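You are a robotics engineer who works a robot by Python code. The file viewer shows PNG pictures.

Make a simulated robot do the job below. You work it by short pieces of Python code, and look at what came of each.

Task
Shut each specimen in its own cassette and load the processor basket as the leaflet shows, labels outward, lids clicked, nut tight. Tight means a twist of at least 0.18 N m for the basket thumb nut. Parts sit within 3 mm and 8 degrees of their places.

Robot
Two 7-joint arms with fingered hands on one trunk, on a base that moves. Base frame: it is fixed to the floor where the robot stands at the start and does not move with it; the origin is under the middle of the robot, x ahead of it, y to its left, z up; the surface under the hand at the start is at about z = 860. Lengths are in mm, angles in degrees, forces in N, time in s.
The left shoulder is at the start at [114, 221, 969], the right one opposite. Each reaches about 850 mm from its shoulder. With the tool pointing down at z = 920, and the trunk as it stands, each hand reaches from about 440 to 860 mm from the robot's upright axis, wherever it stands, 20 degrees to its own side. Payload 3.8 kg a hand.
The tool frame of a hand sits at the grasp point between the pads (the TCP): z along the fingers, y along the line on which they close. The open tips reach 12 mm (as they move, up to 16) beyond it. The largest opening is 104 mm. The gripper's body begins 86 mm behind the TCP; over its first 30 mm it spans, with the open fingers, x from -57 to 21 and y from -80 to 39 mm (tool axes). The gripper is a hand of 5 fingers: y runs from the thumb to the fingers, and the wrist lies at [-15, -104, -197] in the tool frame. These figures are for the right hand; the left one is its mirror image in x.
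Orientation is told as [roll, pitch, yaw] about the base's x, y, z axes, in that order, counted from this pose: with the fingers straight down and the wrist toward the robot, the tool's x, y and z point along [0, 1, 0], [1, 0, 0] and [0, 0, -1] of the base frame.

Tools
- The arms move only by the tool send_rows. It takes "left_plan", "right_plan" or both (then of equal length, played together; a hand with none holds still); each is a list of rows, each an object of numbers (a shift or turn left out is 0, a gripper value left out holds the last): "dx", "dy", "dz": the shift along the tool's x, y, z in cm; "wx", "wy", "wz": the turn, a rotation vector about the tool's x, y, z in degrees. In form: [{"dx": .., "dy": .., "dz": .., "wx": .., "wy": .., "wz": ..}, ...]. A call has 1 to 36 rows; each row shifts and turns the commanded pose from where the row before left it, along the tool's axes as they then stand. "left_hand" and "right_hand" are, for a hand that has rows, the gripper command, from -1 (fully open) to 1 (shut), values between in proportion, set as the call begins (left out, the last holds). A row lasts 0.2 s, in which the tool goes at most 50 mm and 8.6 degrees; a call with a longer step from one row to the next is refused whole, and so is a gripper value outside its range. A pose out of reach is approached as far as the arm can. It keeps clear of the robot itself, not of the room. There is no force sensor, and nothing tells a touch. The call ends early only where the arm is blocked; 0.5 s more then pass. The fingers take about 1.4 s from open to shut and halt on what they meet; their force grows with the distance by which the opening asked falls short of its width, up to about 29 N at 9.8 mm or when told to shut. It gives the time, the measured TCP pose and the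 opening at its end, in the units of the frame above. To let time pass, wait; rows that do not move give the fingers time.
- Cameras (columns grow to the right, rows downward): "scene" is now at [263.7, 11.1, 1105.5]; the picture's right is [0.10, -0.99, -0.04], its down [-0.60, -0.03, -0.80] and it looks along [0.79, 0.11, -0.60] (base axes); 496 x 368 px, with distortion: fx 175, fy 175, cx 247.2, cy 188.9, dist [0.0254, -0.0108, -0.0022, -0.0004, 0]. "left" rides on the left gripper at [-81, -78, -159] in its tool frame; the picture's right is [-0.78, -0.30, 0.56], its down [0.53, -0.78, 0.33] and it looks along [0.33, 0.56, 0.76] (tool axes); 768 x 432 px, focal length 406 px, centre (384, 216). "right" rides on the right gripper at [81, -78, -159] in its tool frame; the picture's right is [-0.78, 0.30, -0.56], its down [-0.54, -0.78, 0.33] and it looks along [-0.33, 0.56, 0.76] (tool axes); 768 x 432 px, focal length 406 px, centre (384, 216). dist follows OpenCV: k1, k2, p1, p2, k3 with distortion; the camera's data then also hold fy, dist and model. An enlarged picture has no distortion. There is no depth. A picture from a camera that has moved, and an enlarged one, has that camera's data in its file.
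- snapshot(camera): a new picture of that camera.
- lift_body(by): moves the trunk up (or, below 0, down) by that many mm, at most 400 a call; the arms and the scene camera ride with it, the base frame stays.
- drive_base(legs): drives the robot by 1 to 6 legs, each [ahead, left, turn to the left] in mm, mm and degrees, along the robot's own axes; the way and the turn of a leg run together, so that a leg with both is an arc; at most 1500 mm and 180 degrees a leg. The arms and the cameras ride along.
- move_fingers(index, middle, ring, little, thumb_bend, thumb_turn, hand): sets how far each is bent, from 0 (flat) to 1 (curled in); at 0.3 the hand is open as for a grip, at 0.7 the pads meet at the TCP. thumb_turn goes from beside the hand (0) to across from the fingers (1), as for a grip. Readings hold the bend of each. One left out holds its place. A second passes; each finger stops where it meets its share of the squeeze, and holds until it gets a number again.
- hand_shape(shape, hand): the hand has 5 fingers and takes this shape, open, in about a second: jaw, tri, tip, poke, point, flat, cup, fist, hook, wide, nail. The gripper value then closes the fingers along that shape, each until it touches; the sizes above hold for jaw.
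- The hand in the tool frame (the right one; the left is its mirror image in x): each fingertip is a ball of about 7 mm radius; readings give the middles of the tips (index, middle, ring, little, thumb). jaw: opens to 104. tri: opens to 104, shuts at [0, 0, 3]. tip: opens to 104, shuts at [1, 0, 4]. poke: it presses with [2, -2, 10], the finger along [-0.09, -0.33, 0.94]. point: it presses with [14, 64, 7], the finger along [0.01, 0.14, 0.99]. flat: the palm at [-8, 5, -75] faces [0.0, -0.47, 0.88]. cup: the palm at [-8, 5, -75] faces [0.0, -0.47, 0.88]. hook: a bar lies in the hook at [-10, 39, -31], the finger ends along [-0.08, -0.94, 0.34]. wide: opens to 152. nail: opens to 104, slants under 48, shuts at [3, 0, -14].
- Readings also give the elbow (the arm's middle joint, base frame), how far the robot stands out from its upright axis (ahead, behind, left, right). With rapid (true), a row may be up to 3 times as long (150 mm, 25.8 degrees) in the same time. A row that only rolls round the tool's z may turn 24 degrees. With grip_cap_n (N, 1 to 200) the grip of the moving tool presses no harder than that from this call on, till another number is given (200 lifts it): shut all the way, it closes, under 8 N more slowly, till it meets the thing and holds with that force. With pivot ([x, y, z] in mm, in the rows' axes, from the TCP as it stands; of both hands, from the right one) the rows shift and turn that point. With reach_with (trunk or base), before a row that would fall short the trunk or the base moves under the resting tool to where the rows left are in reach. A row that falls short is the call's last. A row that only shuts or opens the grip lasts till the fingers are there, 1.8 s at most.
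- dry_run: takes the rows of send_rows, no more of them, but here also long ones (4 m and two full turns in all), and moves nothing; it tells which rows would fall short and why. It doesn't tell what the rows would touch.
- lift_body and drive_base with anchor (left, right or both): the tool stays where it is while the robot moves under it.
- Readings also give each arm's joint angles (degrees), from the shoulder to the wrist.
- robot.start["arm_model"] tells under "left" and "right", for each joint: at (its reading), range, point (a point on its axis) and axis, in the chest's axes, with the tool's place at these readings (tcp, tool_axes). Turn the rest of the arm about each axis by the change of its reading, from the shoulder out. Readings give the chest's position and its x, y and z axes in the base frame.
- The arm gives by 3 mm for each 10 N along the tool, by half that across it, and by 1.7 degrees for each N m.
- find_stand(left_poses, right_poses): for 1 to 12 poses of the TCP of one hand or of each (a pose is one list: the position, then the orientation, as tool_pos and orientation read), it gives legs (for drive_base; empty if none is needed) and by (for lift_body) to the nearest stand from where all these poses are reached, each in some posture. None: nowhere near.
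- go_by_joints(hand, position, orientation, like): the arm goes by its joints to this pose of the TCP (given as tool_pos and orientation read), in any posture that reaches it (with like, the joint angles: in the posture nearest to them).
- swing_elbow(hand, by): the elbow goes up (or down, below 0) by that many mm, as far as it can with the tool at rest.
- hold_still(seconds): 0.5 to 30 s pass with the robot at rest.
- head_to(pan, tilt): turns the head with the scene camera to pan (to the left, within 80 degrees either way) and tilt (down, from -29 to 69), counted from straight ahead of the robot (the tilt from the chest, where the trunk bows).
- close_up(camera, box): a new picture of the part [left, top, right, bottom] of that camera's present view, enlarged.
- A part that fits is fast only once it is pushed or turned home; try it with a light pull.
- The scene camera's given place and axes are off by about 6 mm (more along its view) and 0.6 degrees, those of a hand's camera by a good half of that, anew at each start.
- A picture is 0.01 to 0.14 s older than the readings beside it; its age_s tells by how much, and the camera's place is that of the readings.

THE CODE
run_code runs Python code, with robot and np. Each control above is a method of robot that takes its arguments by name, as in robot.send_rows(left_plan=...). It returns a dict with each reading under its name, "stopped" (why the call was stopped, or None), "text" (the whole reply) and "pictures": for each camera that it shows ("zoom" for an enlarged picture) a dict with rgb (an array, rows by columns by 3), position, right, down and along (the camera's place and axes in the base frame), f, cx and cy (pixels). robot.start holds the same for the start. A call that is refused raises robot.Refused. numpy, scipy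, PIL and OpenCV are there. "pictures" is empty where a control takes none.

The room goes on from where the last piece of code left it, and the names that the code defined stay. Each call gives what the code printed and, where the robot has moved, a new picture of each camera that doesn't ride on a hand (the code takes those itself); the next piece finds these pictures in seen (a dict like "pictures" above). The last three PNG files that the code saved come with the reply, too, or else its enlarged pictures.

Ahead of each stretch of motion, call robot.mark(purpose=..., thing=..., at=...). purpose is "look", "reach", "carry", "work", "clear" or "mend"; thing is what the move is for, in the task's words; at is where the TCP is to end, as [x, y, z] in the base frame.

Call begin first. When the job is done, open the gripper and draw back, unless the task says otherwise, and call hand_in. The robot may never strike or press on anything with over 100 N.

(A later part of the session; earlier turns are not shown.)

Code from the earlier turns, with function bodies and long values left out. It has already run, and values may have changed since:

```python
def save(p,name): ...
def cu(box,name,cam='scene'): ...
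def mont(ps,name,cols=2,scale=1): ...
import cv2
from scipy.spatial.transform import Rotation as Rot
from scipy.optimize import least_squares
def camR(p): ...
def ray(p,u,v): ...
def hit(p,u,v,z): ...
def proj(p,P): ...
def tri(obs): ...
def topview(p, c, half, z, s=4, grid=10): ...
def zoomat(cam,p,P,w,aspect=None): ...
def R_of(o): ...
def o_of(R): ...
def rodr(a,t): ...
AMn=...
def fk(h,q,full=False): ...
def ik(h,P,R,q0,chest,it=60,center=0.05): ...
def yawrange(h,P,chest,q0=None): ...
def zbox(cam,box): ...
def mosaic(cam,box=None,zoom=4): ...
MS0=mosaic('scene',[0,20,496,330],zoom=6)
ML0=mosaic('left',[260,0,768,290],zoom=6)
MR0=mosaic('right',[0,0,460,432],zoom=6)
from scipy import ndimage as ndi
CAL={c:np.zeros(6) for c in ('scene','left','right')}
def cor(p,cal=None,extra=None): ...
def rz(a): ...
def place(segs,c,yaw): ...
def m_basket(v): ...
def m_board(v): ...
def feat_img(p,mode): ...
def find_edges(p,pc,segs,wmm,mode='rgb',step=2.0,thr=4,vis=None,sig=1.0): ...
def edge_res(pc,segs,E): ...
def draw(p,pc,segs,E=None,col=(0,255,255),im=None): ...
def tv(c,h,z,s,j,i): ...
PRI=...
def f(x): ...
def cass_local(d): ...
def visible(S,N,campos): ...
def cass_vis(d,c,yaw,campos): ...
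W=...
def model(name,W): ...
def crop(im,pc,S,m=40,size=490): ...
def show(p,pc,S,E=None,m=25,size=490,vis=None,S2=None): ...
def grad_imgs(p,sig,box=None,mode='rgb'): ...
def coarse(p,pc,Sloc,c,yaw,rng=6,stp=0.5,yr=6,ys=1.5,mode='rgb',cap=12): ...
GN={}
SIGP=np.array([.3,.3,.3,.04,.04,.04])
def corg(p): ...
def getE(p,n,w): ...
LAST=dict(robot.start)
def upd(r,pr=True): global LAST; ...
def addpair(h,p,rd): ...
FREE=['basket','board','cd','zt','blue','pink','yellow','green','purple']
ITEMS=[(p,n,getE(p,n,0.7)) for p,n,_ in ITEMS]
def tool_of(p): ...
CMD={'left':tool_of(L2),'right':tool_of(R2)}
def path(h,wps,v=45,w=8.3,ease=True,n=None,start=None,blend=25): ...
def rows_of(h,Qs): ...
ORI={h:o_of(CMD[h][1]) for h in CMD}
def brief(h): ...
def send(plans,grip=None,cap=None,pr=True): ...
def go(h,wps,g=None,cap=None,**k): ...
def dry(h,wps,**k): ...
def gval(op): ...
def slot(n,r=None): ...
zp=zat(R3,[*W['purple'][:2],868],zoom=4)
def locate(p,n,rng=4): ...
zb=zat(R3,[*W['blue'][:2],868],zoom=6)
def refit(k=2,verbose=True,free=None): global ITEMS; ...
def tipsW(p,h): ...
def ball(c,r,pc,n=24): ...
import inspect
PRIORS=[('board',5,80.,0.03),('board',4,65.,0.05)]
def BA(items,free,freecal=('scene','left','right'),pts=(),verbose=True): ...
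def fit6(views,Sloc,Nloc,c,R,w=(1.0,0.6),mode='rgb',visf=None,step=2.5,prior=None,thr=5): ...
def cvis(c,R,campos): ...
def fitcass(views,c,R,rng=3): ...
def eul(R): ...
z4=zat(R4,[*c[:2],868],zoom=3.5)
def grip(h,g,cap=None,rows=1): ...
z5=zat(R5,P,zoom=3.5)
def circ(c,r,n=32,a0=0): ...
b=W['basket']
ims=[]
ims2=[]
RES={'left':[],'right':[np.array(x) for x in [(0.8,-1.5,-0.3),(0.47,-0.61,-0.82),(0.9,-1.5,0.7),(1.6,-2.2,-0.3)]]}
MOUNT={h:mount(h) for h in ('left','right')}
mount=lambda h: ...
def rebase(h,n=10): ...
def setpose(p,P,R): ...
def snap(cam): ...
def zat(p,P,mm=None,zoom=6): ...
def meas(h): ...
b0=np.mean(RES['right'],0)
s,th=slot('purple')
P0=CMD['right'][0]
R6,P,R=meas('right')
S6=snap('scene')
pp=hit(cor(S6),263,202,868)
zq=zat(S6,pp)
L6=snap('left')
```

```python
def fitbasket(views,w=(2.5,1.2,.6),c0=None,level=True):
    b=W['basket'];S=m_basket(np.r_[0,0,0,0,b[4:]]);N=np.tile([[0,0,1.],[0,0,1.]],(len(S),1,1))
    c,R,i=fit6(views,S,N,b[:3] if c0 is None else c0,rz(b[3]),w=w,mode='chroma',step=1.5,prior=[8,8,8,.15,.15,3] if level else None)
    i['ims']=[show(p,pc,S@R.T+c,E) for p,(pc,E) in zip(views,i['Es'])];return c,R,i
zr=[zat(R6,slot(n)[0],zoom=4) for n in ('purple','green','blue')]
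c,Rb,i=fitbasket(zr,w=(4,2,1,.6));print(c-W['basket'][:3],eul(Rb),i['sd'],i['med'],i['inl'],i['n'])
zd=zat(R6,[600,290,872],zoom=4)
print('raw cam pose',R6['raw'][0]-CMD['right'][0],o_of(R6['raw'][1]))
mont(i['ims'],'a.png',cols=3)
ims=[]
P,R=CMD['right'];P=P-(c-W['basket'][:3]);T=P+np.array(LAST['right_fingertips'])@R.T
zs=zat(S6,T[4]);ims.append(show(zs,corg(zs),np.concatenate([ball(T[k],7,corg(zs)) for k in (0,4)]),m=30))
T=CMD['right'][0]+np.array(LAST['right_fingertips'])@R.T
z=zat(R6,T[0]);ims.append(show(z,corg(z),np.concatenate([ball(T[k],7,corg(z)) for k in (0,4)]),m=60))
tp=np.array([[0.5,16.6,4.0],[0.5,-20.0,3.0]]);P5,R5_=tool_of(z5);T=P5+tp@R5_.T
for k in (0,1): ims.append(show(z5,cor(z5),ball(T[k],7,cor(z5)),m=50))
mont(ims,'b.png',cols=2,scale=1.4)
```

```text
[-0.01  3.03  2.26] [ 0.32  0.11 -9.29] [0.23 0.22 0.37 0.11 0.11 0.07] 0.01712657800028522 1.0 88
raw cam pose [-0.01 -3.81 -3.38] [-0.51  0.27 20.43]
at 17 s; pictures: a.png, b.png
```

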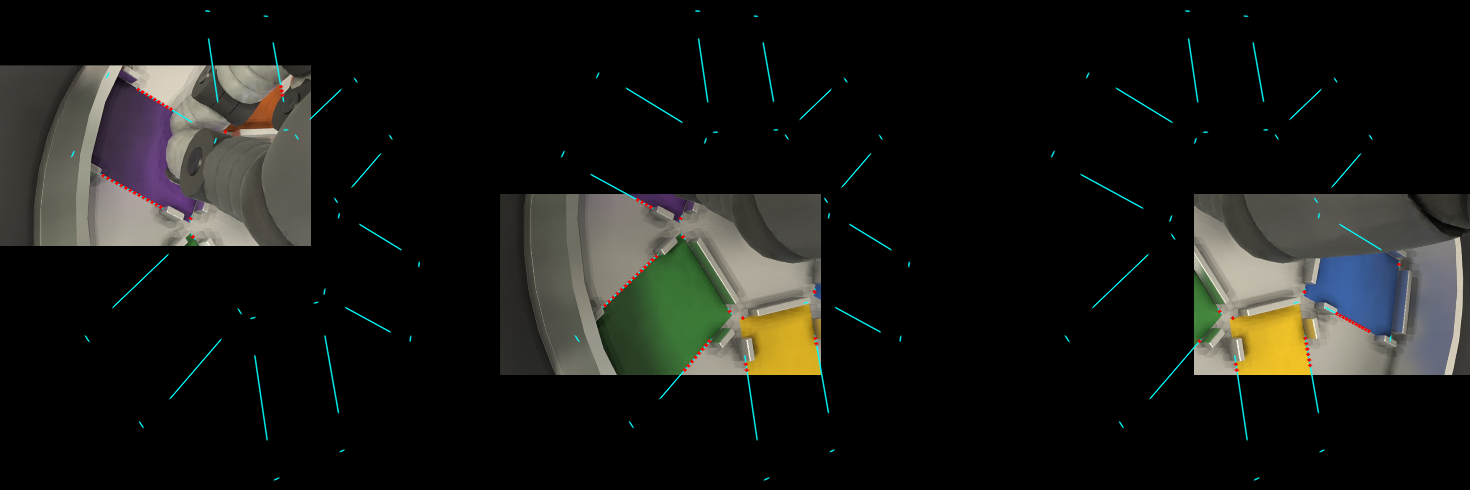

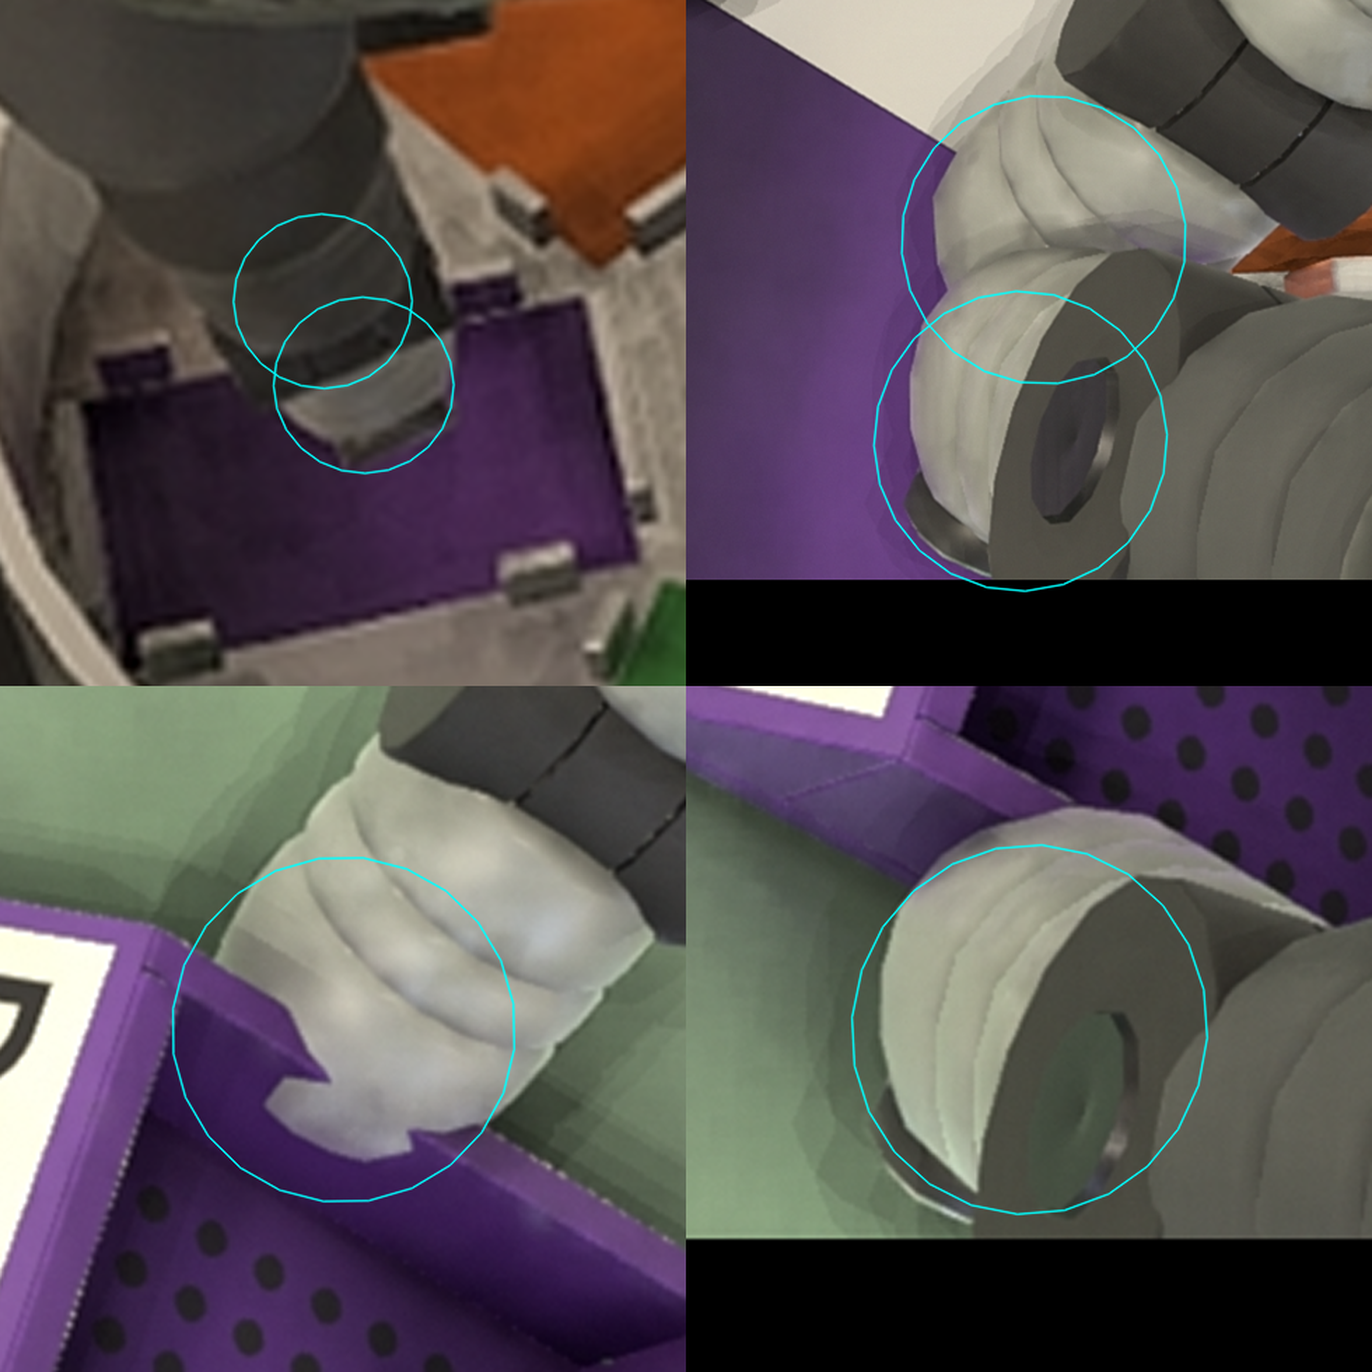

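```python
def toolcam(p,cal=None):
    """the picture's camera expressed in its tool frame"""
    q=dict(p);setpose(q,np.zeros(3),np.eye(3));return cor(q,cal)
def fit_tip(p,tip,a0,a1,r=6.4):
    pc=toolcam(p);uv=proj(pc,tip);k=np.linalg.norm(proj(pc,ball(np.array(tip),1,pc)[:,0])-uv,axis=1).mean()
    im=feat_img(p,'chroma');c=uv.copy()
    for it in range(3):
        pts=[]
        for a in np.radians(np.linspace(a0,a1,30)):
            d=np.array([np.cos(a),np.sin(a)]);t=np.arange((r-2.5+it*.7)*k,(r+2.5-it*.7)*k,.5);q=(c+t[:,None]*d).astype(np.float32)
            pr=cv2.remap(im,q[None,:,0],q[None,:,1],cv2.INTER_LINEAR)[0];g=np.linalg.norm(ndi.gaussian_filter1d(pr,2,axis=0,order=1),axis=1);pts.append(q[g.argmax()])
        pts=np.array(pts);s=least_squares(lambda x:np.linalg.norm(pts-x[:2],axis=1)-x[2],np.r_[c,r*k],loss='cauchy');c=s.x[:2];r=s.x[2]/k
    im=np.asarray(p['rgb']).astype(np.uint8).copy();cv2.circle(im,tuple(int(v) for v in c),int(r*k),(0,255,255),1)
    for q in pts: cv2.circle(im,tuple(int(v) for v in q),1,(255,0,0),-1)
    print('tip offset mm',(c-uv)/k,'r',r);return c,im
tip=np.array([-0.4,31.0,3.0]);uvt,im=fit_tip(z4,tip,30,200);save({'rgb':im},'a.png')
EXTRA=[lambda cal,p=z4,uv=uvt,tip=tip:(proj(toolcam(p,cal['right']),tip)-uv)*205/p['f']/0.3]
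src=inspect.getsource if False else None
def BA(items,free,freecal=('scene','left','right'),verbose=True):
    grps=sorted({p['grp'] for p,_,_ in items})
    x0=np.concatenate([CAL[c] for c in freecal]+[GN.get(g,np.zeros(6)) for g in grps]+[W[n] for n in free])
    def unpack(x):
        cal=dict(CAL);gn={};w=dict(W);i=0
        for c in freecal: cal[c]=x[i:i+6];i+=6
        for g in grps: gn[g]=x[i:i+6];i+=6
        for n in free: w[n]=x[i:i+len(W[n])];i+=len(W[n])
        return cal,gn,w
    def rob(r,s): return np.sign(r)*np.sqrt(np.log1p((r/s)**2))*s
    cache={}
    def f(x,parts=False):
        cal,gn,w=unpack(x);ms={};R=[]
        for k,(p,n,E) in enumerate(items):
            if n not in ms: ms[n]=model(n,w)
            key=(cal[p['cam']].tobytes(),gn[p['grp']].tobytes(),ms[n].tobytes())
            c=cache.setdefault(k,{})
            if key not in c:
                if len(c)>60: c.clear()
                c[key]=edge_res(cor(p,cal[p['cam']],gn[p['grp']]),ms[n],E)
            R.append(c[key])
        if parts: return R
        R=[rob(r,0.2)/0.3 for r in R]+[e(cal) for e in EXTRA]
        R+= [cal[c]/PRI[c] for c in freecal]+[gn[g]/SIGP for g in grps]+[(w[n]-W[n])/20 for n in free]+[[(w[n][i]-v)/s for n,i,v,s in PRIORS]]
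        return np.concatenate(R)
    s=least_squares(f,x0,x_scale='jac',max_nfev=15)
    cal,gn,w=unpack(s.x);CAL.update(cal);GN.update(gn);W.update(w)
    if verbose:
        sd=np.sqrt(np.diag(np.linalg.inv(s.jac.T@s.jac)));cs,gs,ws=unpack(sd)
        for c in freecal: print(c,CAL[c],'+-',cs[c])
        for n in free:
            if verbose==2 or n in ('basket','board','zt','cd'): print(n,W[n],'+-',ws[n])
        print('cost',round(s.cost,1),[(p['grp'],n,len(r),round(float(np.median(np.abs(r))),2)) for (p,n,_),r in zip(items,f(s.x,True))][-5:])
        print('noise',{g:np.round(GN[g],2).tolist() for g in grps if np.abs(GN[g]/SIGP).max()>1.2},'extra',[np.round(e(CAL),1) for e in EXTRA])
# absolute pose: mean of the two readings
Pm=CMD['right'][0]+np.mean(RES['right'][-2:],0);Rm=Rot.from_matrix([R6['raw'][1],R_of(LAST['right_orientation'])]).mean().as_matrix()
for p,(pc,E) in zip(zr,i['Es']): ITEMS.append((setpose(p,Pm,Rm),'basket',E))
setpose(zd,Pm,Rm);ITEMS.append((zd,'board',getE(zd,'board',2)))
refit(4)
```

```text
tip offset mm [ 0.34 -1.23] r 6.917988793663921
scene [ 0.72  1.56 -8.35 -0.21  0.03  0.07] +- [0.74 0.58 1.37 0.07 0.08 0.08]
left [ 1.74  0.12 -4.58  0.04  0.23 -0.01] +- [0.9  0.8  1.27 0.09 0.09 0.1 ]
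right [-2.28  1.68  5.12  0.01 -0.23 -0.3 ] +- [0.4  0.42 1.33 0.08 0.08 0.08]
basket [484.45 132.01 869.15  -9.43  28.03  69.98  28.94] +- [0.89 0.47 1.02 0.07 0.05 0.08 0.04]
board [656.09 362.41 871.03  -8.14  65.01  79.99  59.54  73.8 ] +- [0.99 0.55 1.02 0.07 0.04 0.03 0.06 0.06]
cd [40.9  27.89 11.72 11.68  9.48  1.94  2.61] +- [0.08 0.05 0.05 0.11 0.05 0.03 0.18]
zt [861.16] +- [1.02]
cost 190.2 [('r11.3', 'purple', 72, 0.03), ('r17.1', 'basket', 19, 0.03), ('r17.1', 'basket', 22, 0.01), ('r17.1', 'basket', 15, 0.02), ('r17.1', 'board', 29, 0.01)]
noise {'r10.2': [0.02, 0.22, -0.63, -0.04, 0.05, -0.05]} extra [array([-0.1,  0.3])]
at 17 s; pictures: a.png
```

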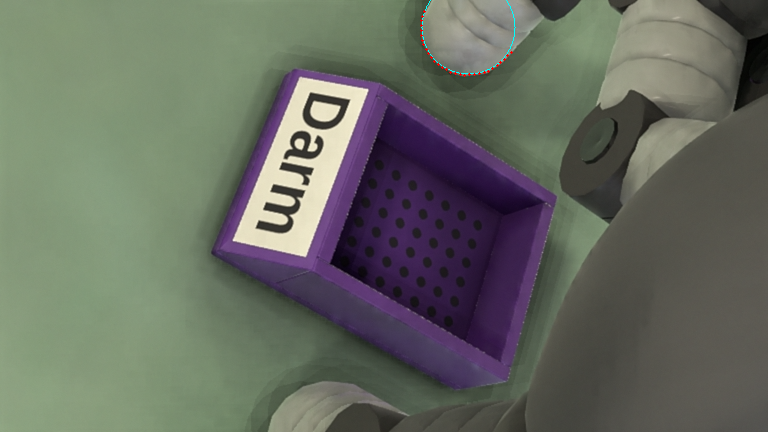

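```python
def sync(h):
    p=robot.snapshot(camera=h)['pictures'][h];p['cam']=h;P,R=tool_of(p)
    Pm=(P+np.array(LAST[h+'_tool_pos']))/2;Rm=Rot.from_matrix([R,R_of(LAST[h+'_orientation'])]).mean().as_matrix()
    o=o_of(Rm);o[2]+=360*round((ORI[h][2]-o[2])/360)
    print('sync',h,Pm-CMD[h][0],o-ORI[h]);CMD[h]=(Pm,Rm);ORI[h]=o
sync('right')
L_,W_,H_=W['cd'][:3];zt=W['zt'][0]
FLIP=np.diag([1,-1,-1.])
Sb=np.array([[[-L_/2,W_/2,0],[L_/2,W_/2,0]],[[-L_/2,-W_/2,0],[L_/2,-W_/2,0]],[[-L_/2,W_/2,0],[-L_/2,-W_/2,0]]])
bq=coarse(zq,corg(zq),Sb@FLIP.T,[413,-15,zt+H_],178,rng=6,yr=9);print(bq)
cq,Rq,i=fit6([zq],Sb,np.tile([[0,0,-1.],[0,0,-1.]],(3,1,1)),bq[1],rz(bq[2])@FLIP,prior=[5,5,.01,.01,.01,8]);print(cq,eul(Rq),i['med'])
S,N=cass_local(W['cd']);save({'rgb':show(zq,corg(zq),S@Rq.T+cq)},'a.png')
def dry(h,wps,**k):
    Qs=path(h,wps,**k)
    while len(Qs)>36: Qs=Qs[1::2]+[Qs[-1]]
    r=robot.dry_run(**{h+'_plan':rows_of(h,Qs)});print(h,len(Qs),'rows:',r['text'].split('\n')[0])
ph=eul(Rq)[2]%360;ps=ph-90
dry('right',[([465,170,955],25),([400,-15,940],[-40,0,ps]),([410,-15,871],[-50,0,ps]),([410,-15,910],[-40,0,ps]),([400,-20,900],[40,0,70]),([400,-20,885],[40,0,70])])
dry('left',[([400,20,960],[40,0,ps-180]),([410,-15,871],[50,0,ps-180]),([410,-15,910],[40,0,ps-180]),([400,-20,900],[-40,0,-110]),([400,-20,885],[-40,0,-110])])
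for yw in (-90,-110,-130):
    dry('left',[([370,0,920],[75,0,yw]),([400,-20,883],[75,0,yw]),([400,-20,950],[60,0,yw]),([467,178,960],[-15,0,20]),([467,178,880],[-15,0,20])])
```

```text
sync right [ 0.29 -3.07 -2.86] [-0.41  0.28 -0.11]
(np.float64(3.464101615137754), array([409.5 , -14.5 , 872.88]), np.float64(176.5))
[409.58 -14.41 872.88] [-180.      0.    177.52] 0.029847800650100304
right 24 rows: right hand would fall short: row 11, 12, 17, 18, 19, 20, 21, 22, 23, 24 (row 11: joint 5, 7 at its end (1 is at the shoulder); short by 5.0 mm and 2.0 degrees; another posture of the arm reaches the last pose; with reach_with the robot looks for a place from which the rows are in reach)
left 27 rows: left hand would fall short: row 6, 7, 8, 9, 10, 11, 12, 13, 14, 15, 27 (row 6: the arm would meet the other arm; short by 19.0 mm and 6.0 degrees; the last pose is in reach with the trunk moved by -50.0 mm; with reach_with the robot looks for a place from which the rows are in reach)
left 35 rows: left hand would fall short: row 3, 4, 5, 6, 7, 8, 9, 10, 11, 12, 13, 15 (row 3: joint 4 at its end (1 is at the shoulder); short by 7.0 mm and 2.0 degrees; another posture of the arm reaches the last pose; with reach_with the robot looks for a place from which the rows are in reach)
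left 20 rows: left hand would fall short: row 2, 3, 4, 5, 6, 7, 8, 9, 10, 11, 12, 13, 14, 15, 16, 17, 18, 19, 20 (row 2: joint 4 at its end (1 is at the shoulder); short by 16.0 mm and 6.0 degrees; another posture of the arm reaches the last pose; with reach_with the robot looks for a place from which the rows are in reach)
left 22 rows: left hand would fall short: row 3, 4, 5, 6, 7, 8, 9, 10, 11, 12, 13, 14, 15, 16, 17, 18, 19, 20, 21, 22 (row 3: joint 4 at its end (1 is at the shoulder); short by 43.0 mm and 16.0 degrees; another posture of the arm reaches the last pose; with reach_with the robot looks for a place from which the rows are in reach)
at 17 s; pictures: scene, a.png
```

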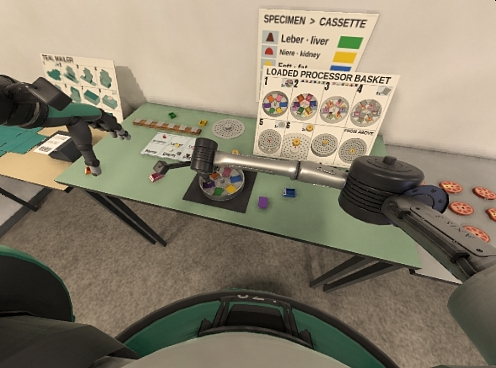

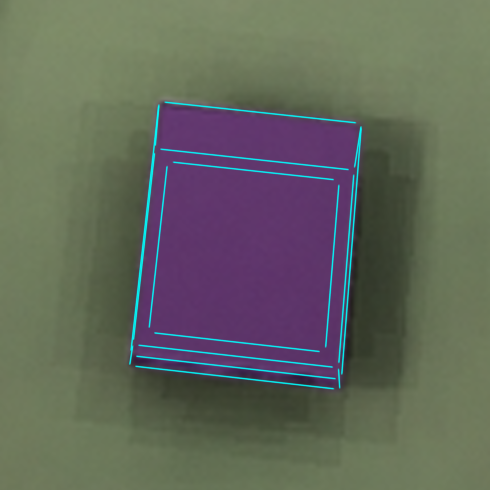

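```python
def chest(): return (np.array(LAST['chest position']),Rot.from_matrix(np.array(LAST['chest axes']).T).as_matrix())
def margin(h,q): r=AMn[h]['rng'];return float(np.min(np.minimum(q-r[:,0],r[:,1]-q)))
rng_=np.random.default_rng(0)
def sols(h,P,o,ch=None,n=14):
    ch=ch or chest();r=AMn[h]['rng'];out=[]
    for k in range(n):
        q,ok=ik(h,P,R_of(o),r[:,0]+(r[:,1]-r[:,0])*rng_.uniform(.15,.85,7),ch,it=70,center=.15)
        if ok and all(np.abs(q-s).max()>25 for s in out): out.append(q)
    return sorted(out,key=lambda q:-margin(h,q))
def ps_(h,P,o,ch=None):
    s=sols(h,P,o,ch);print(h,P,o,[(np.round(q).astype(int).tolist(),round(margin(h,q))) for q in s[:3]])
print(LAST['right_joint angles'],LAST['left_joint angles'])
for h,o in (('right',[-45,0,87.5]),('right',[-30,0,87.5]),('right',[30,0,-92.5]),('left',[45,0,-92.5]),('left',[-30,0,87.5])): ps_(h,[410,-14,871],o)
for o in ([45,0,60],[45,0,30],[45,0,0]): ps_('right',[410,-30,885],o)
for o in ([-45,0,-90],[-45,0,-60],[-45,0,-30]): ps_('left',[410,-30,885],o)
```

```text
[70.2, 0.2, -88.4, 80.9, -146.8, 71.3, -113.4] [4.8, 49.0, 26.6, 136.7, 56.0, -102.6, 20.9]
right [410, -14, 871] [-45, 0, 87.5] [([37, 47, -73, 124, 10, -42, -15], 20), ([-16, -9, -16, 124, 19, -62, -98], 14), ([-15, -7, -17, 124, -161, 61, 84], 3)]
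right [410, -14, 871] [-30, 0, 87.5] [([29, 40, -55, 121, 37, -53, -35], 23), ([17, 32, -42, 121, -144, 59, 134], 20), ([-4, -7, -16, 121, 20, -79, -83], 16)]
right [410, -14, 871] [30, 0, -92.5] [([89, 0, -119, 95, -115, 106, 23], 9), ([3, -20, -40, 95, 115, 106, -56], 3), ([3, -21, -39, 95, -65, -106, 124], 2)]
left [410, -14, 871] [45, 0, -92.5] [([60, 45, -95, 122, 8, -37, 0], 22), ([-12, -7, -19, 122, 21, -63, -98], 16), ([4, 23, -37, 122, -157, 51, 116], 7)]
left [410, -14, 871] [-30, 0, 87.5] [([9, -16, -47, 93, 124, 110, -53], 5), ([4, -21, -42, 93, -64, -104, 124], 2)]
right [410, -30, 885] [45, 0, 60] [([40, 31, -46, 81, 99, -75, -19], 40), ([60, 40, -78, 81, -56, 59, 154], 18), ([26, 7, -12, 81, 68, -99, -22], 16)]
right [410, -30, 885] [45, 0, 30] [([22, 41, -38, 105, 82, -50, 11], 39), ([42, 52, -64, 105, 95, -34, 11], 39), ([64, 55, -91, 105, 111, -23, 5], 39)]
right [410, -30, 885] [45, 0, 0] [([62, 59, -97, 122, 6, -28, 122], 22), ([36, 57, -69, 122, 19, -31, 97], 22), ([8, 43, -37, 122, 32, -40, 65], 22)]
left [410, -30, 885] [-45, 0, -90] [([86, 6, -126, 47, -11, 77, 120], 21), ([59, 7, -60, 47, -77, 94, 137], 21), ([49, -3, -28, 46, 71, -107, -44], 8)]
left [410, -30, 885] [-45, 0, -60] [([31, 11, -28, 79, 76, -86, -17], 29), ([88, 28, -120, 79, -16, 42, 137], 27), ([60, 32, -78, 79, -60, 56, 159], 13)]
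left [410, -30, 885] [-45, 0, -30] [([18, 24, -31, 103, 65, -59, 14], 41), ([75, 45, -105, 103, 103, -14, 22], 41), ([95, 37, -130, 103, -147, -5, -76], 17)]
at 17 s; pictures: none, as the robot has not moved
```

```python
def trace(h,Qs,q0,ch=None,pr=True):
    ch=ch or chest();q=np.array(q0,float);ms=[];out=[]
    for x in Qs:
        q,ok=ik(h,x[:3],R_of(x[3:]),q,ch,it=25,center=.1);ms.append(round(margin(h,q)) if ok else -1);out.append(q)
    if pr: print(h,'margins',ms,'end',np.round(q))
    return out,ms
st1=(np.array([390,-14,950.]),np.array([-45,0,87.5]))
trace('right',path('right',[([410,-14,871],[-45,0,87.5]),([410,-14,905],[-40,0,87.5]),([395,-25,905],[45,0,80]),([395,-25,885],[45,0,80])],start=st1),[37,47,-73,124,10,-42,-15])
for yw in (-100,-90):
    ps_('left',[395,-25,885],[75,0,yw])
ps_('left',[467,178,880],[-15,0,20.6]);ps_('left',[533,124,880],[0,0,-99.4]);ps_('left',[502,87,880],[0,0,-159.4]);ps_('left',[458,-101,872],[0,0,-1.6])
ps_('right',[458,-101,872],[0,0,178.4]);ps_('right',[502,87,880],[0,0,20.6]);ps_('right',[502,87,880],[0,0,-159.4]);ps_('right',[458,-101,872],[0,0,-1.6])
# table edge
e1=hit(corg(MS0),2*100,2*713,zt);e2=hit(corg(MS0),2*800,2*921,zt);print(e1,e2)
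```

```text
right margins [11, 18, 18, 20, 24, 28, 33, 39, 45, 43, 39, 35, 31, 30] end [ 54.  26. -62.  68. 110. -85. -34.]
left [395, -25, 885] [75, 0, -100] [([-20, 11, -26, 120, 50, -26, -133], 24), ([6, 39, -54, 120, -25, -15, -31], 24), ([37, 47, -88, 120, -52, -30, 15], 24)]
left [395, -25, 885] [75, 0, -90] [([35, 42, -88, 120, -49, -44, 10], 24), ([-8, 25, -44, 120, -27, -19, -44], 24), ([69, 34, -123, 120, -45, -62, 31], 24)]
left [467, 178, 880] [-15, 0, 20.6] [([3, 15, -10, 121, 4, -79, 42], 23), ([18, 47, -35, 121, 18, -73, 74], 23), ([19, 48, -36, 121, -162, 73, -105], 2)]
left [533, 124, 880] [0, 0, -99.4] [([76, 34, -87, 64, -62, 67, 99], 48), ([51, 22, -37, 63, 77, -89, -78], 26), ([104, -21, 144, 64, 83, 78, 43], 2)]
left [502, 87, 880] [0, 0, -159.4] [([74, 8, -75, 36, -84, 106, 50], 9), ([74, 8, -74, 36, 96, -106, -130], 9)]
left [458, -101, 872] [0, 0, -1.6] [([26, -8, -47, 92, -16, -87, 45], 15), ([72, 9, -95, 92, -149, 81, -91], 15)]
right [458, -101, 872] [0, 0, 178.4] [([90, 14, -116, 56, -54, 94, 38], 21), ([70, 16, -76, 56, -88, 111, 44], 4), ([69, 16, -74, 56, 90, -112, -136], 3)]
right [502, 87, 880] [0, 0, 20.6] [([58, 14, -74, 89, 27, -70, 52], 37), ([81, 14, -101, 89, -138, 59, -109], 26), ([24, -13, -32, 89, -8, -77, 13], 10)]
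right [502, 87, 880] [0, 0, -159.4] []
right [458, -101, 872] [0, 0, -1.6] [([20, 26, -37, 116, 6, -85, 45], 28), ([72, 46, -95, 116, 29, -72, 85], 28), ([69, 46, -92, 116, -151, 73, -97], 13)]
[390.8  406.58 861.16] [329.96  12.2  861.16]
at 17 s; pictures: none, as the robot has not moved
```

```python
c=W['blue'];s,th=slot('blue');P0=CMD['right'][0];print(c,s,th)
dry('right',[(P0+[0,0,70],25),([c[0],c[1]+20,965],165),([c[0],c[1],905],c[2]+90),([c[0],c[1],871],c[2]+90)],blend=40)
Qs=path('right',[(P0+[0,0,70],25),([c[0],c[1]+20,965],165),([c[0],c[1],905],c[2]+90),([c[0],c[1],871],c[2]+90),([c[0],c[1],950],c[2]+80),([s[0],s[1],950],th-270),([s[0],s[1],880],th-270)],blend=40)
o,m=trace('right',Qs,LAST['right_joint angles'])
dry('right',[(P0+[0,0,70],25),([c[0],c[1]+20,965],165),([c[0],c[1],905],c[2]+90),([c[0],c[1],871],c[2]+90),([c[0],c[1],950],c[2]+80),([s[0],s[1],950],th-270),([s[0],s[1],880],th-270)],blend=40)
```

```text
[ 459.2  -102.27   88.45] [501.67  86.13 869.15] 290.57271274139123
right 22 rows: right hand would fall short: row 7, 8, 9, 10, 11, 12, 13, 14, 15, 16, 17, 18, 19, 20, 21 (row 7: joint 7 at its end (1 is at the shoulder); short by 3.0 mm and 2.0 degrees; another posture of the arm reaches the last pose; with reach_with the robot looks for a place from which the rows are in reach)
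right margins [24, 27, 32, 36, 27, 12, -1, -1, -1, -1, -1, -1, -1, -1, -1, -1, -1, -1, -1, -1, -1, -1, -1, -1, -1, -1, -1, -1, -1, -1, -1, -1, -1, -1, -1, -1, -1, -1, -1, -1, -1, -1] end [  65.  -17. -145.    4. -162.  -23.  -56.]
right 22 rows: right hand would fall short: row 4, 5, 6, 7, 8, 9, 10, 11, 12, 13, 14, 15, 16, 17, 18 (row 4: joint 7 at its end (1 is at the shoulder); short by 19.0 mm and 10.0 degrees; another posture of the arm reaches the last pose; with reach_with the robot looks for a place from which the rows are in reach)
at 17 s; pictures: scene
```

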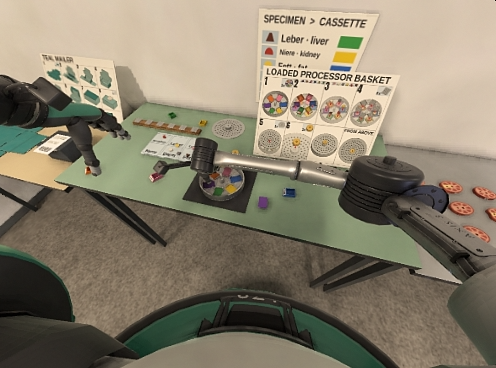

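```python
def simj(h,q0,q1,n=9):
    cp,cR=chest();t_,C=MOUNT[h]
    for t in np.linspace(0,1,n):
        q=np.array(q0)*(1-t)+np.array(q1)*t;P,T,ps,ax=fk(h,q,True);P=cp+cR@P;T=cR@T
        print(round(t,2),'tcp',np.round(P),'cam',np.round(P+T@t_),'elbow',np.round(cp+cR@ps[3]),'z',np.round(T[:,2],1))
q1,ok=ik('right',[465,165,975],R_of([0,0,21]),LAST['right_joint angles'],chest());print(q1,ok)
pre=np.array([360,-14,945.])
for like in ([37,47,-73,124,10,-42,-15],[50,50,-85,124,10,-35,-5]):
    q2,ok=ik('right',pre,R_of([-45,0,87.5]),like,chest());print(q2,ok);simj('right',q1,q2)
```

```text
[  80.33    3.62  -86.28   88.94 -136.94   76.58 -113.08] True
[ 38.25  51.44 -70.25 141.19  12.63 -54.65 -12.92] True
0.0 tcp [465. 165. 975.] cam [ 363.  212. 1134.] elbow [ 313. -210. 1165.] z [-0. -0. -1.]
0.12 tcp [376. 212. 972.] cam [ 356.  188. 1164.] elbow [ 306. -241. 1140.] z [-0.4  0.4 -0.8]
0.25 tcp [ 312.  239. 1025.] cam [ 376.  146. 1182.] elbow [ 294. -271. 1117.] z [-0.6  0.7 -0.3]
0.38 tcp [ 297.  238. 1099.] cam [ 404.   93. 1170.] elbow [ 277. -301. 1097.] z [-0.5  0.8  0.2]
0.5 tcp [ 330.  210. 1154.] cam [ 418.   39. 1125.] elbow [ 256. -331. 1081.] z [-0.1  0.8  0.6]
0.62 tcp [ 385.  162. 1159.] cam [ 399.   -7. 1064.] elbow [ 232. -359. 1070.] z [0.5 0.6 0.6]
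0.75 tcp [ 425.  104. 1112.] cam [ 343.  -42. 1013.] elbow [ 206. -385. 1064.] z [0.9 0.4 0.3]
0.88 tcp [ 420.   45. 1029.] cam [266. -67. 990.] elbow [ 179. -410. 1063.] z [ 1.   0.2 -0.2]
1.0 tcp [360. -14. 945.] cam [ 188.  -85. 1000.] elbow [ 151. -432. 1068.] z [ 0.7 -0.  -0.7]
[ 51.41  53.4  -82.45 141.19  11.05 -53.1   -3.8 ] True
0.0 tcp [465. 165. 975.] cam [ 363.  212. 1134.] elbow [ 313. -210. 1165.] z [-0. -0. -1.]
0.12 tcp [381. 207. 969.] cam [ 358.  188. 1161.] elbow [ 308. -242. 1147.] z [-0.4  0.4 -0.8]
0.25 tcp [ 317.  232. 1013.] cam [ 377.  147. 1177.] elbow [ 299. -274. 1131.] z [-0.6  0.7 -0.4]
0.38 tcp [ 296.  234. 1079.] cam [ 404.   96. 1164.] elbow [ 285. -305. 1117.] z [-0.5  0.8  0.2]
0.5 tcp [ 321.  212. 1131.] cam [ 417.   44. 1120.] elbow [ 268. -335. 1107.] z [-0.1  0.8  0.5]
0.62 tcp [ 370.  171. 1141.] cam [ 396.   -4. 1061.] elbow [ 248. -364. 1099.] z [0.4 0.7 0.6]
0.75 tcp [ 411.  116. 1101.] cam [ 340.  -41. 1011.] elbow [ 226. -391. 1095.] z [0.8 0.5 0.3]
0.88 tcp [ 412.   53. 1025.] cam [264. -68. 990.] elbow [ 202. -416. 1096.] z [ 0.9  0.2 -0.2]
1.0 tcp [360. -14. 945.] cam [ 188.  -85. 1000.] elbow [ 176. -438. 1100.] z [ 0.7 -0.  -0.7]
at 17 s; pictures: none, as the robot has not moved
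```

```python
def byjoints(h,P,o,like=None):
    kw=dict(hand=h,position=[float(x) for x in P],orientation=[float(x) for x in o])
    if like is not None: kw['like']=[float(x) for x in like]
    r=upd(robot.go_by_joints(**kw),False);print(r['text'].split('clock:')[0]);brief(h)
    CMD[h]=(np.array(P,float),R_of(o));ORI[h]=np.array(o,float);sync(h)
robot.mark(purpose='mend',thing='overturned purple cassette',at=[408,-14,871])
P0=CMD['right'][0]
go('right',[([P0[0],P0[1]-3,965],21)],g=gval(42))
byjoints('right',[382,-13,925],[-45,0,87.5],[45,48,-80,130,10,-42,-10])
R7,P,R=meas('right');z7=zat(R7,cq,zoom=4)
mont([R7,z7],'a.png')
```

```text
t=18.0 right pos [466.9, 173.4, 967.8] ori [0.1, -0.2, 20.8] open 37.3 tips [0.4, 27.6, 3.5] [0.0, -27.4, 2.4] q [76.6, 2.0, -83.6, 87.1, -140.5, 77.6, -115.1]

t=21.7 right pos [381.2, -12.9, 924.5] ori [-44.9, 0.1, 87.4] open 41.1 tips [0.4, 27.6, 3.5] [0.2, -28.3, 3.5] q [50.0, 51.9, -81.8, 135.7, 11.1, -49.3, -5.4]
sync right [-0.61  0.59 -0.88] [ 0.14  0.06 -0.08]
at 22 s; pictures: scene, a.png
```

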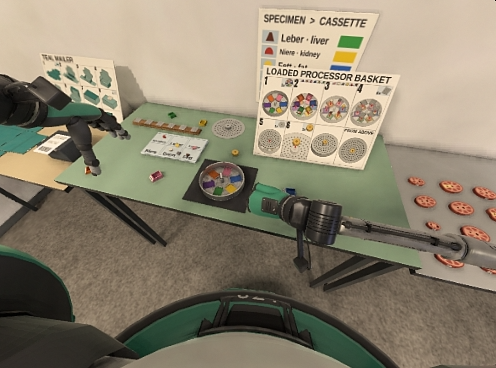

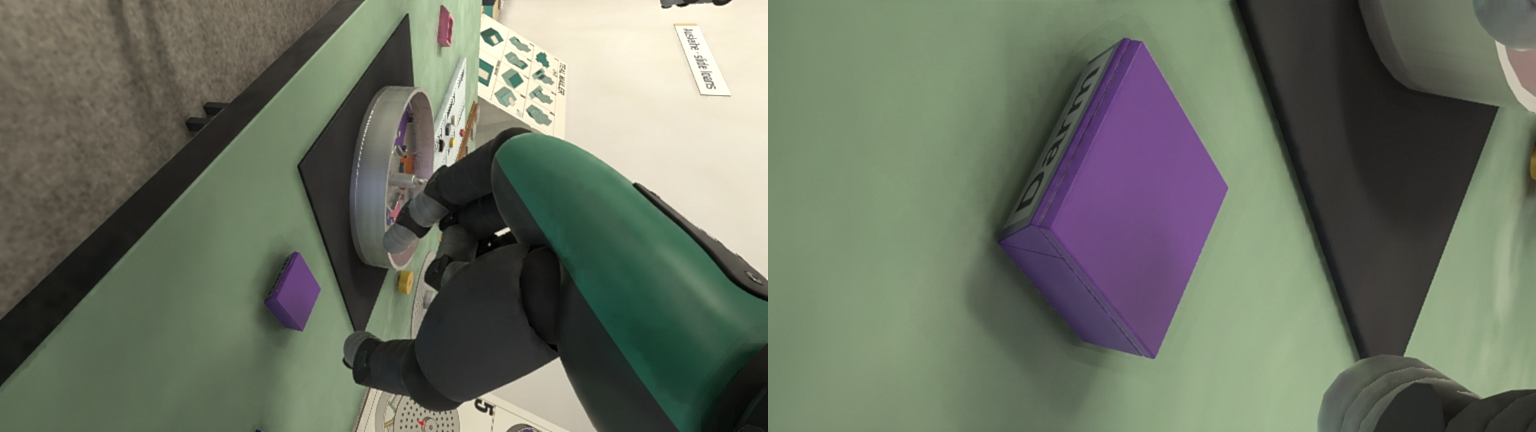

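```python
cc,RR,i=fitcass([z7],cq,Rq,rng=4);print(cc,eul(RR),i['sd'],i['med'],i['inl'],'scene said',cq)
save({'rgb':i['ims'][0]},'a.png')
```

```text
[408.95 -13.28 871.81] [-179.43    0.25  177.21] [0.62 0.2  0.34 0.32 0.22 0.25] 0.043360879870444645 0.9452054794520548 scene said [409.58 -14.41 872.88]
at 22 s; pictures: a.png
```

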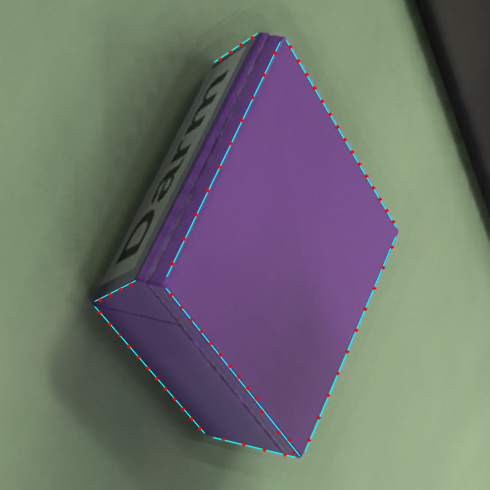

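```python
yaw=eul(RR)[2]%360;o=[-45,0,yaw-90];Rg=R_of(o)
ballc=cc+RR@[2,0,0];ballc[2]=cc[2]-11.72+7.6
tgt=ballc-Rg@[0.3,-0.8,3.5];print(tgt)
go('right',[(tgt+[-4,0,22],o),(tgt,o)],v=22,blend=12)
R8,P,R=meas('right');z8=zat(R8,cc,zoom=3.5)
c8,R8_,i=fitcass([z8],cc,RR);print('cass',c8,eul(R8_),i['med'],i['inl'],'ball in cass',R8_.T@(P+R@[0.3,-0.8,3.5]-c8),RES['right'][-2:])
mont([z8]+i['ims'],'a.png')
```

```text
[404.73 -12.27 870.38]
t=22.9 right pos [406.3, -12.3, 870.5] ori [-45.0, 0.1, 87.6] open 41.1 tips [0.4, 27.6, 3.5] [0.2, -28.3, 3.5] q [45.9, 48.8, -82.8, 125.1, 5.8, -41.2, -5.3]
cass [410.84 -12.72 872.09] [-179.91    0.02  176.89] 0.01923940320270705 0.9076923076923077 ball in cass [ 3.86 -0.67  4.4 ] [array([-0.54, -0.68, -0.35]), array([ 1.57, -0.03,  0.12])]
at 23 s; pictures: scene, a.png
```

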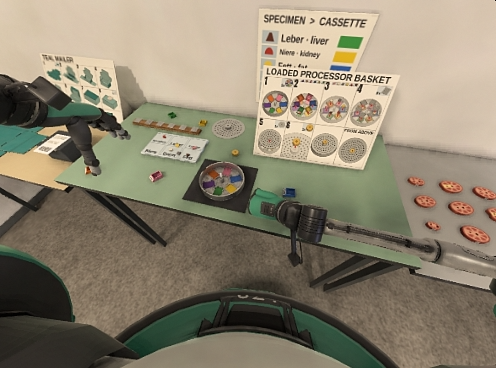

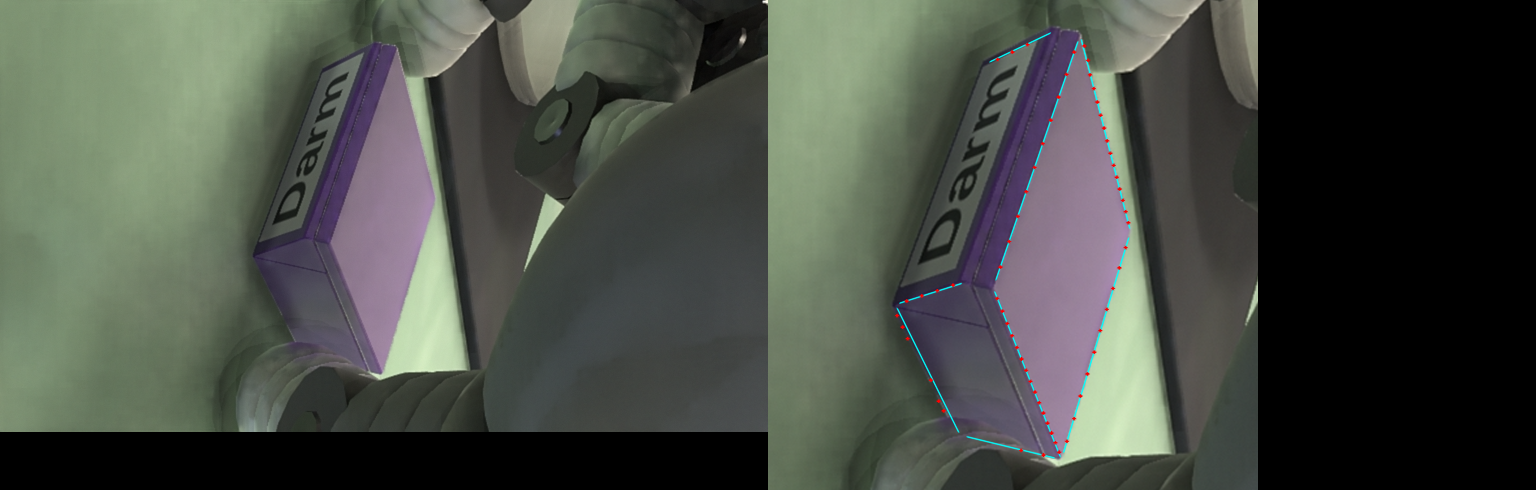

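```python
def inhand(h,cT,RT,rng=2.5,name=None,zoom=3.5):
    p,P,R=meas(h);z=zat(p,P+R@cT,zoom=zoom);c,Rc,i=fitcass([z],P+R@cT,R@RT,rng=rng)
    cT2,RT2=R.T@(c-P),R.T@Rc
    print('in hand',cT2,'turned by',Rot.from_matrix(RT2@RT.T).as_rotvec(degrees=True),'med',round(i['med'],3),'inl',round(i['inl'],2),'n',i['n'])
    inhand.last=(p,z,i);return cT2,RT2
cT,RT=R.T@(c8-P),R.T@R8_;print(cT)
grip('right',1,cap=4)
cT,RT=inhand('right',cT,RT);ims=[inhand.last[2]['ims'][0]]
go('right',[(CMD['right'][0]+[0,0,15],ORI['right'])],v=8)
cT,RT=inhand('right',cT,RT);ims+=[inhand.last[2]['ims'][0]]
mont(ims,'a.png')
```

```text
[-5.54 -0.14  3.12]
t=23.6 right pos [406.3, -12.5, 870.4] ori [-45.3, -0.1, 87.6] open 27.4 tips [-0.2, 21.1, 4.7] [-2.0, -23.0, 3.7] q [45.7, 49.0, -82.7, 125.2, 5.5, -40.9, -5.2]
in hand [-4.36 -0.2   1.08] turned by [0.52 0.37 0.09] med 0.023 inl 0.87 n 55
t=24.6 right pos [406.2, -15.2, 884.8] ori [-45.1, 0.0, 87.5] open 21.0 tips [-0.5, 16.3, 4.7] [-0.4, -22.8, 2.8] q [47.4, 49.6, -82.3, 127.1, 8.2, -42.6, -6.1]
in hand [-3.54 -2.05  0.22] turned by [-0.51  0.13  0.11] med 0.035 inl 0.94 n 54
at 25 s; pictures: scene, a.png
```

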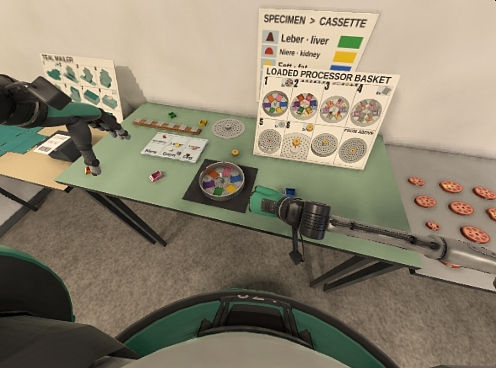

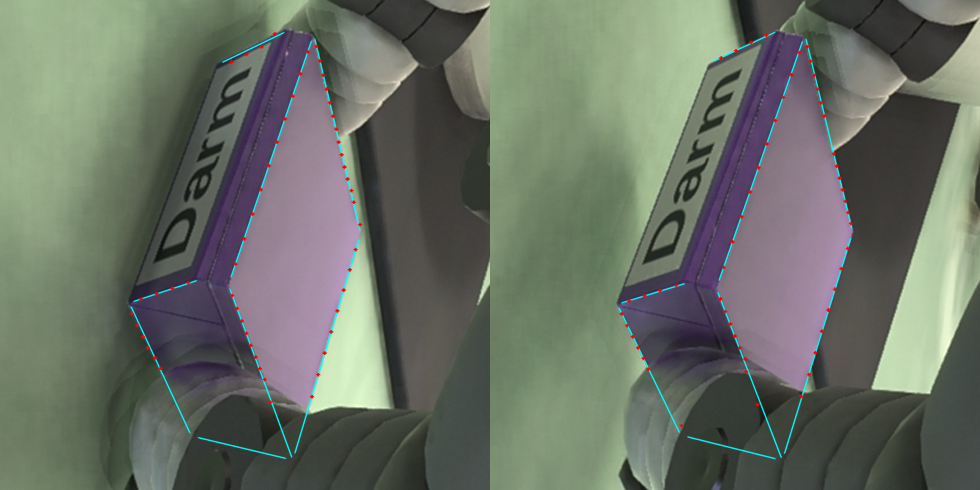

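```python
zA=inhand.last[1]
upd(robot.hold_still(seconds=1.5),False);brief('right')
cT,RT=inhand('right',cT,RT);zB=inhand.last[1]
mont([zA,zB],'a.png')
```

```text
t=26.1 right pos [406.4, -15.3, 884.7] ori [-45.1, 0.0, 87.5] open 20.9 tips [-0.5, 16.3, 4.7] [-0.4, -22.8, 2.8] q [47.4, 49.6, -82.3, 127.1, 8.1, -42.6, -6.1]
in hand [-3.48 -2.04  0.05] turned by [ 0.26 -0.03 -0.09] med 0.033 inl 0.96 n 52
at 26 s; pictures: scene, a.png
```

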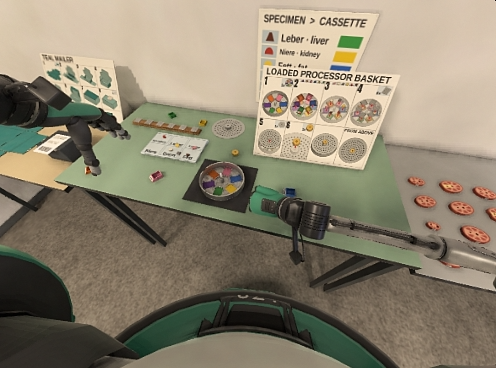

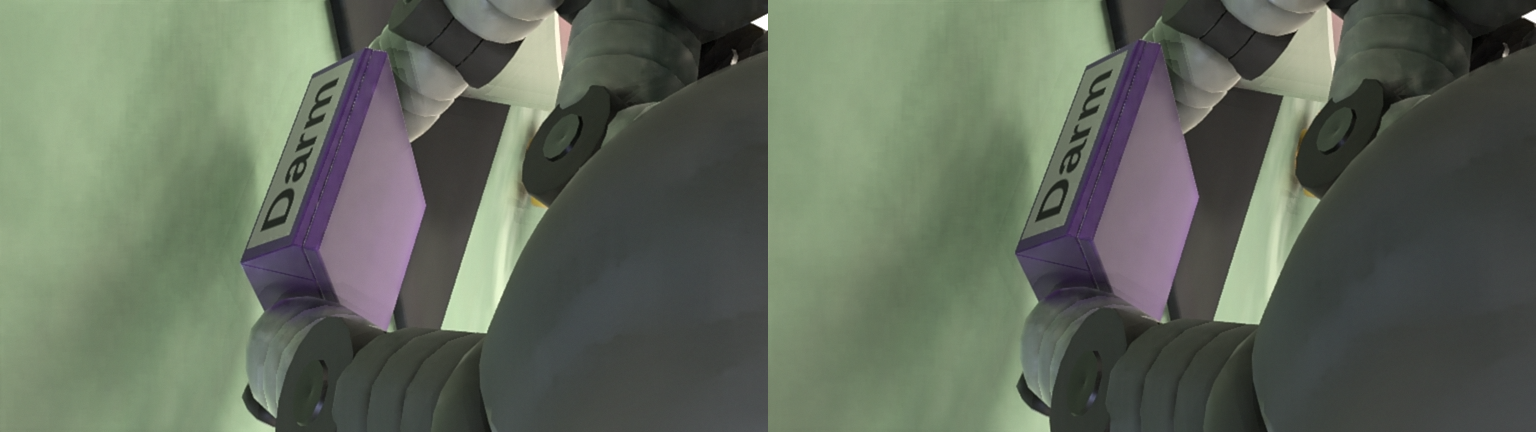

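```python
def tool_for(c,Rc,cT,RT,near):
    R=Rc@RT.T;o=o_of(R);o[2]+=360*round((near-o[2])/360);return np.array(c)-R@cT,o
a=np.radians(172);Zc=np.array([np.cos(a),np.sin(a),0]);Xc=np.array([0,0,1.]);Rst=np.stack([Xc,np.cross(Zc,Xc),Zc],1)
cst=np.array([402,-28,zt+L_/2]);Pt,ot=tool_for(cst+[0,0,7],Rst,cT,RT,82);print(Pt,ot,RES['right'][-4:])
P0=CMD['right'][0];o0=ORI['right']
wps=[(np.r_[(P0[:2]*.7+Pt[:2]*.3),900],o0+(ot-o0)*.3),(np.r_[Pt[:2],900],o0+(ot-o0)*.9),(Pt,ot)]
dry('right',wps)
robot.mark(purpose='mend',thing='purple cassette, stand it on end',at=[round(float(x)) for x in Pt-[0,0,7]])
go('right',wps,blend=8)
sync('right');cT,RT=inhand('right',cT,RT)
S9=snap('scene');z9=zat(S9,cst);L9=snap('left')
mont([inhand.last[0],inhand.last[1],z9],'a.png')
```

```text
[399.86 -25.65 891.11] [44.56 -0.58 81.79] [array([ 0.5 , -1.63, -0.34]), array([ 1.47, -2.93, -0.58]), array([ 0.65, -1.73, -0.41]), array([ 1.67, -3.03, -0.68])]
right 13 rows: every row is in reach
t=29.2 right pos [401.0, -27.2, 891.4] ori [44.4, -0.5, 81.9] open 20.9 tips [-0.5, 16.3, 4.7] [-0.4, -22.8, 2.8] q [62.7, 27.2, -75.6, 66.6, 121.7, -80.6, -39.2]
sync right [ 0.85 -0.88  0.17] [-0.14  0.    0.08]
in hand [-3.88 -1.67  1.2 ] turned by [ 0.27 -0.47  0.19] med 0.053 inl 0.86 n 56
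at 29 s; pictures: scene, a.png
```

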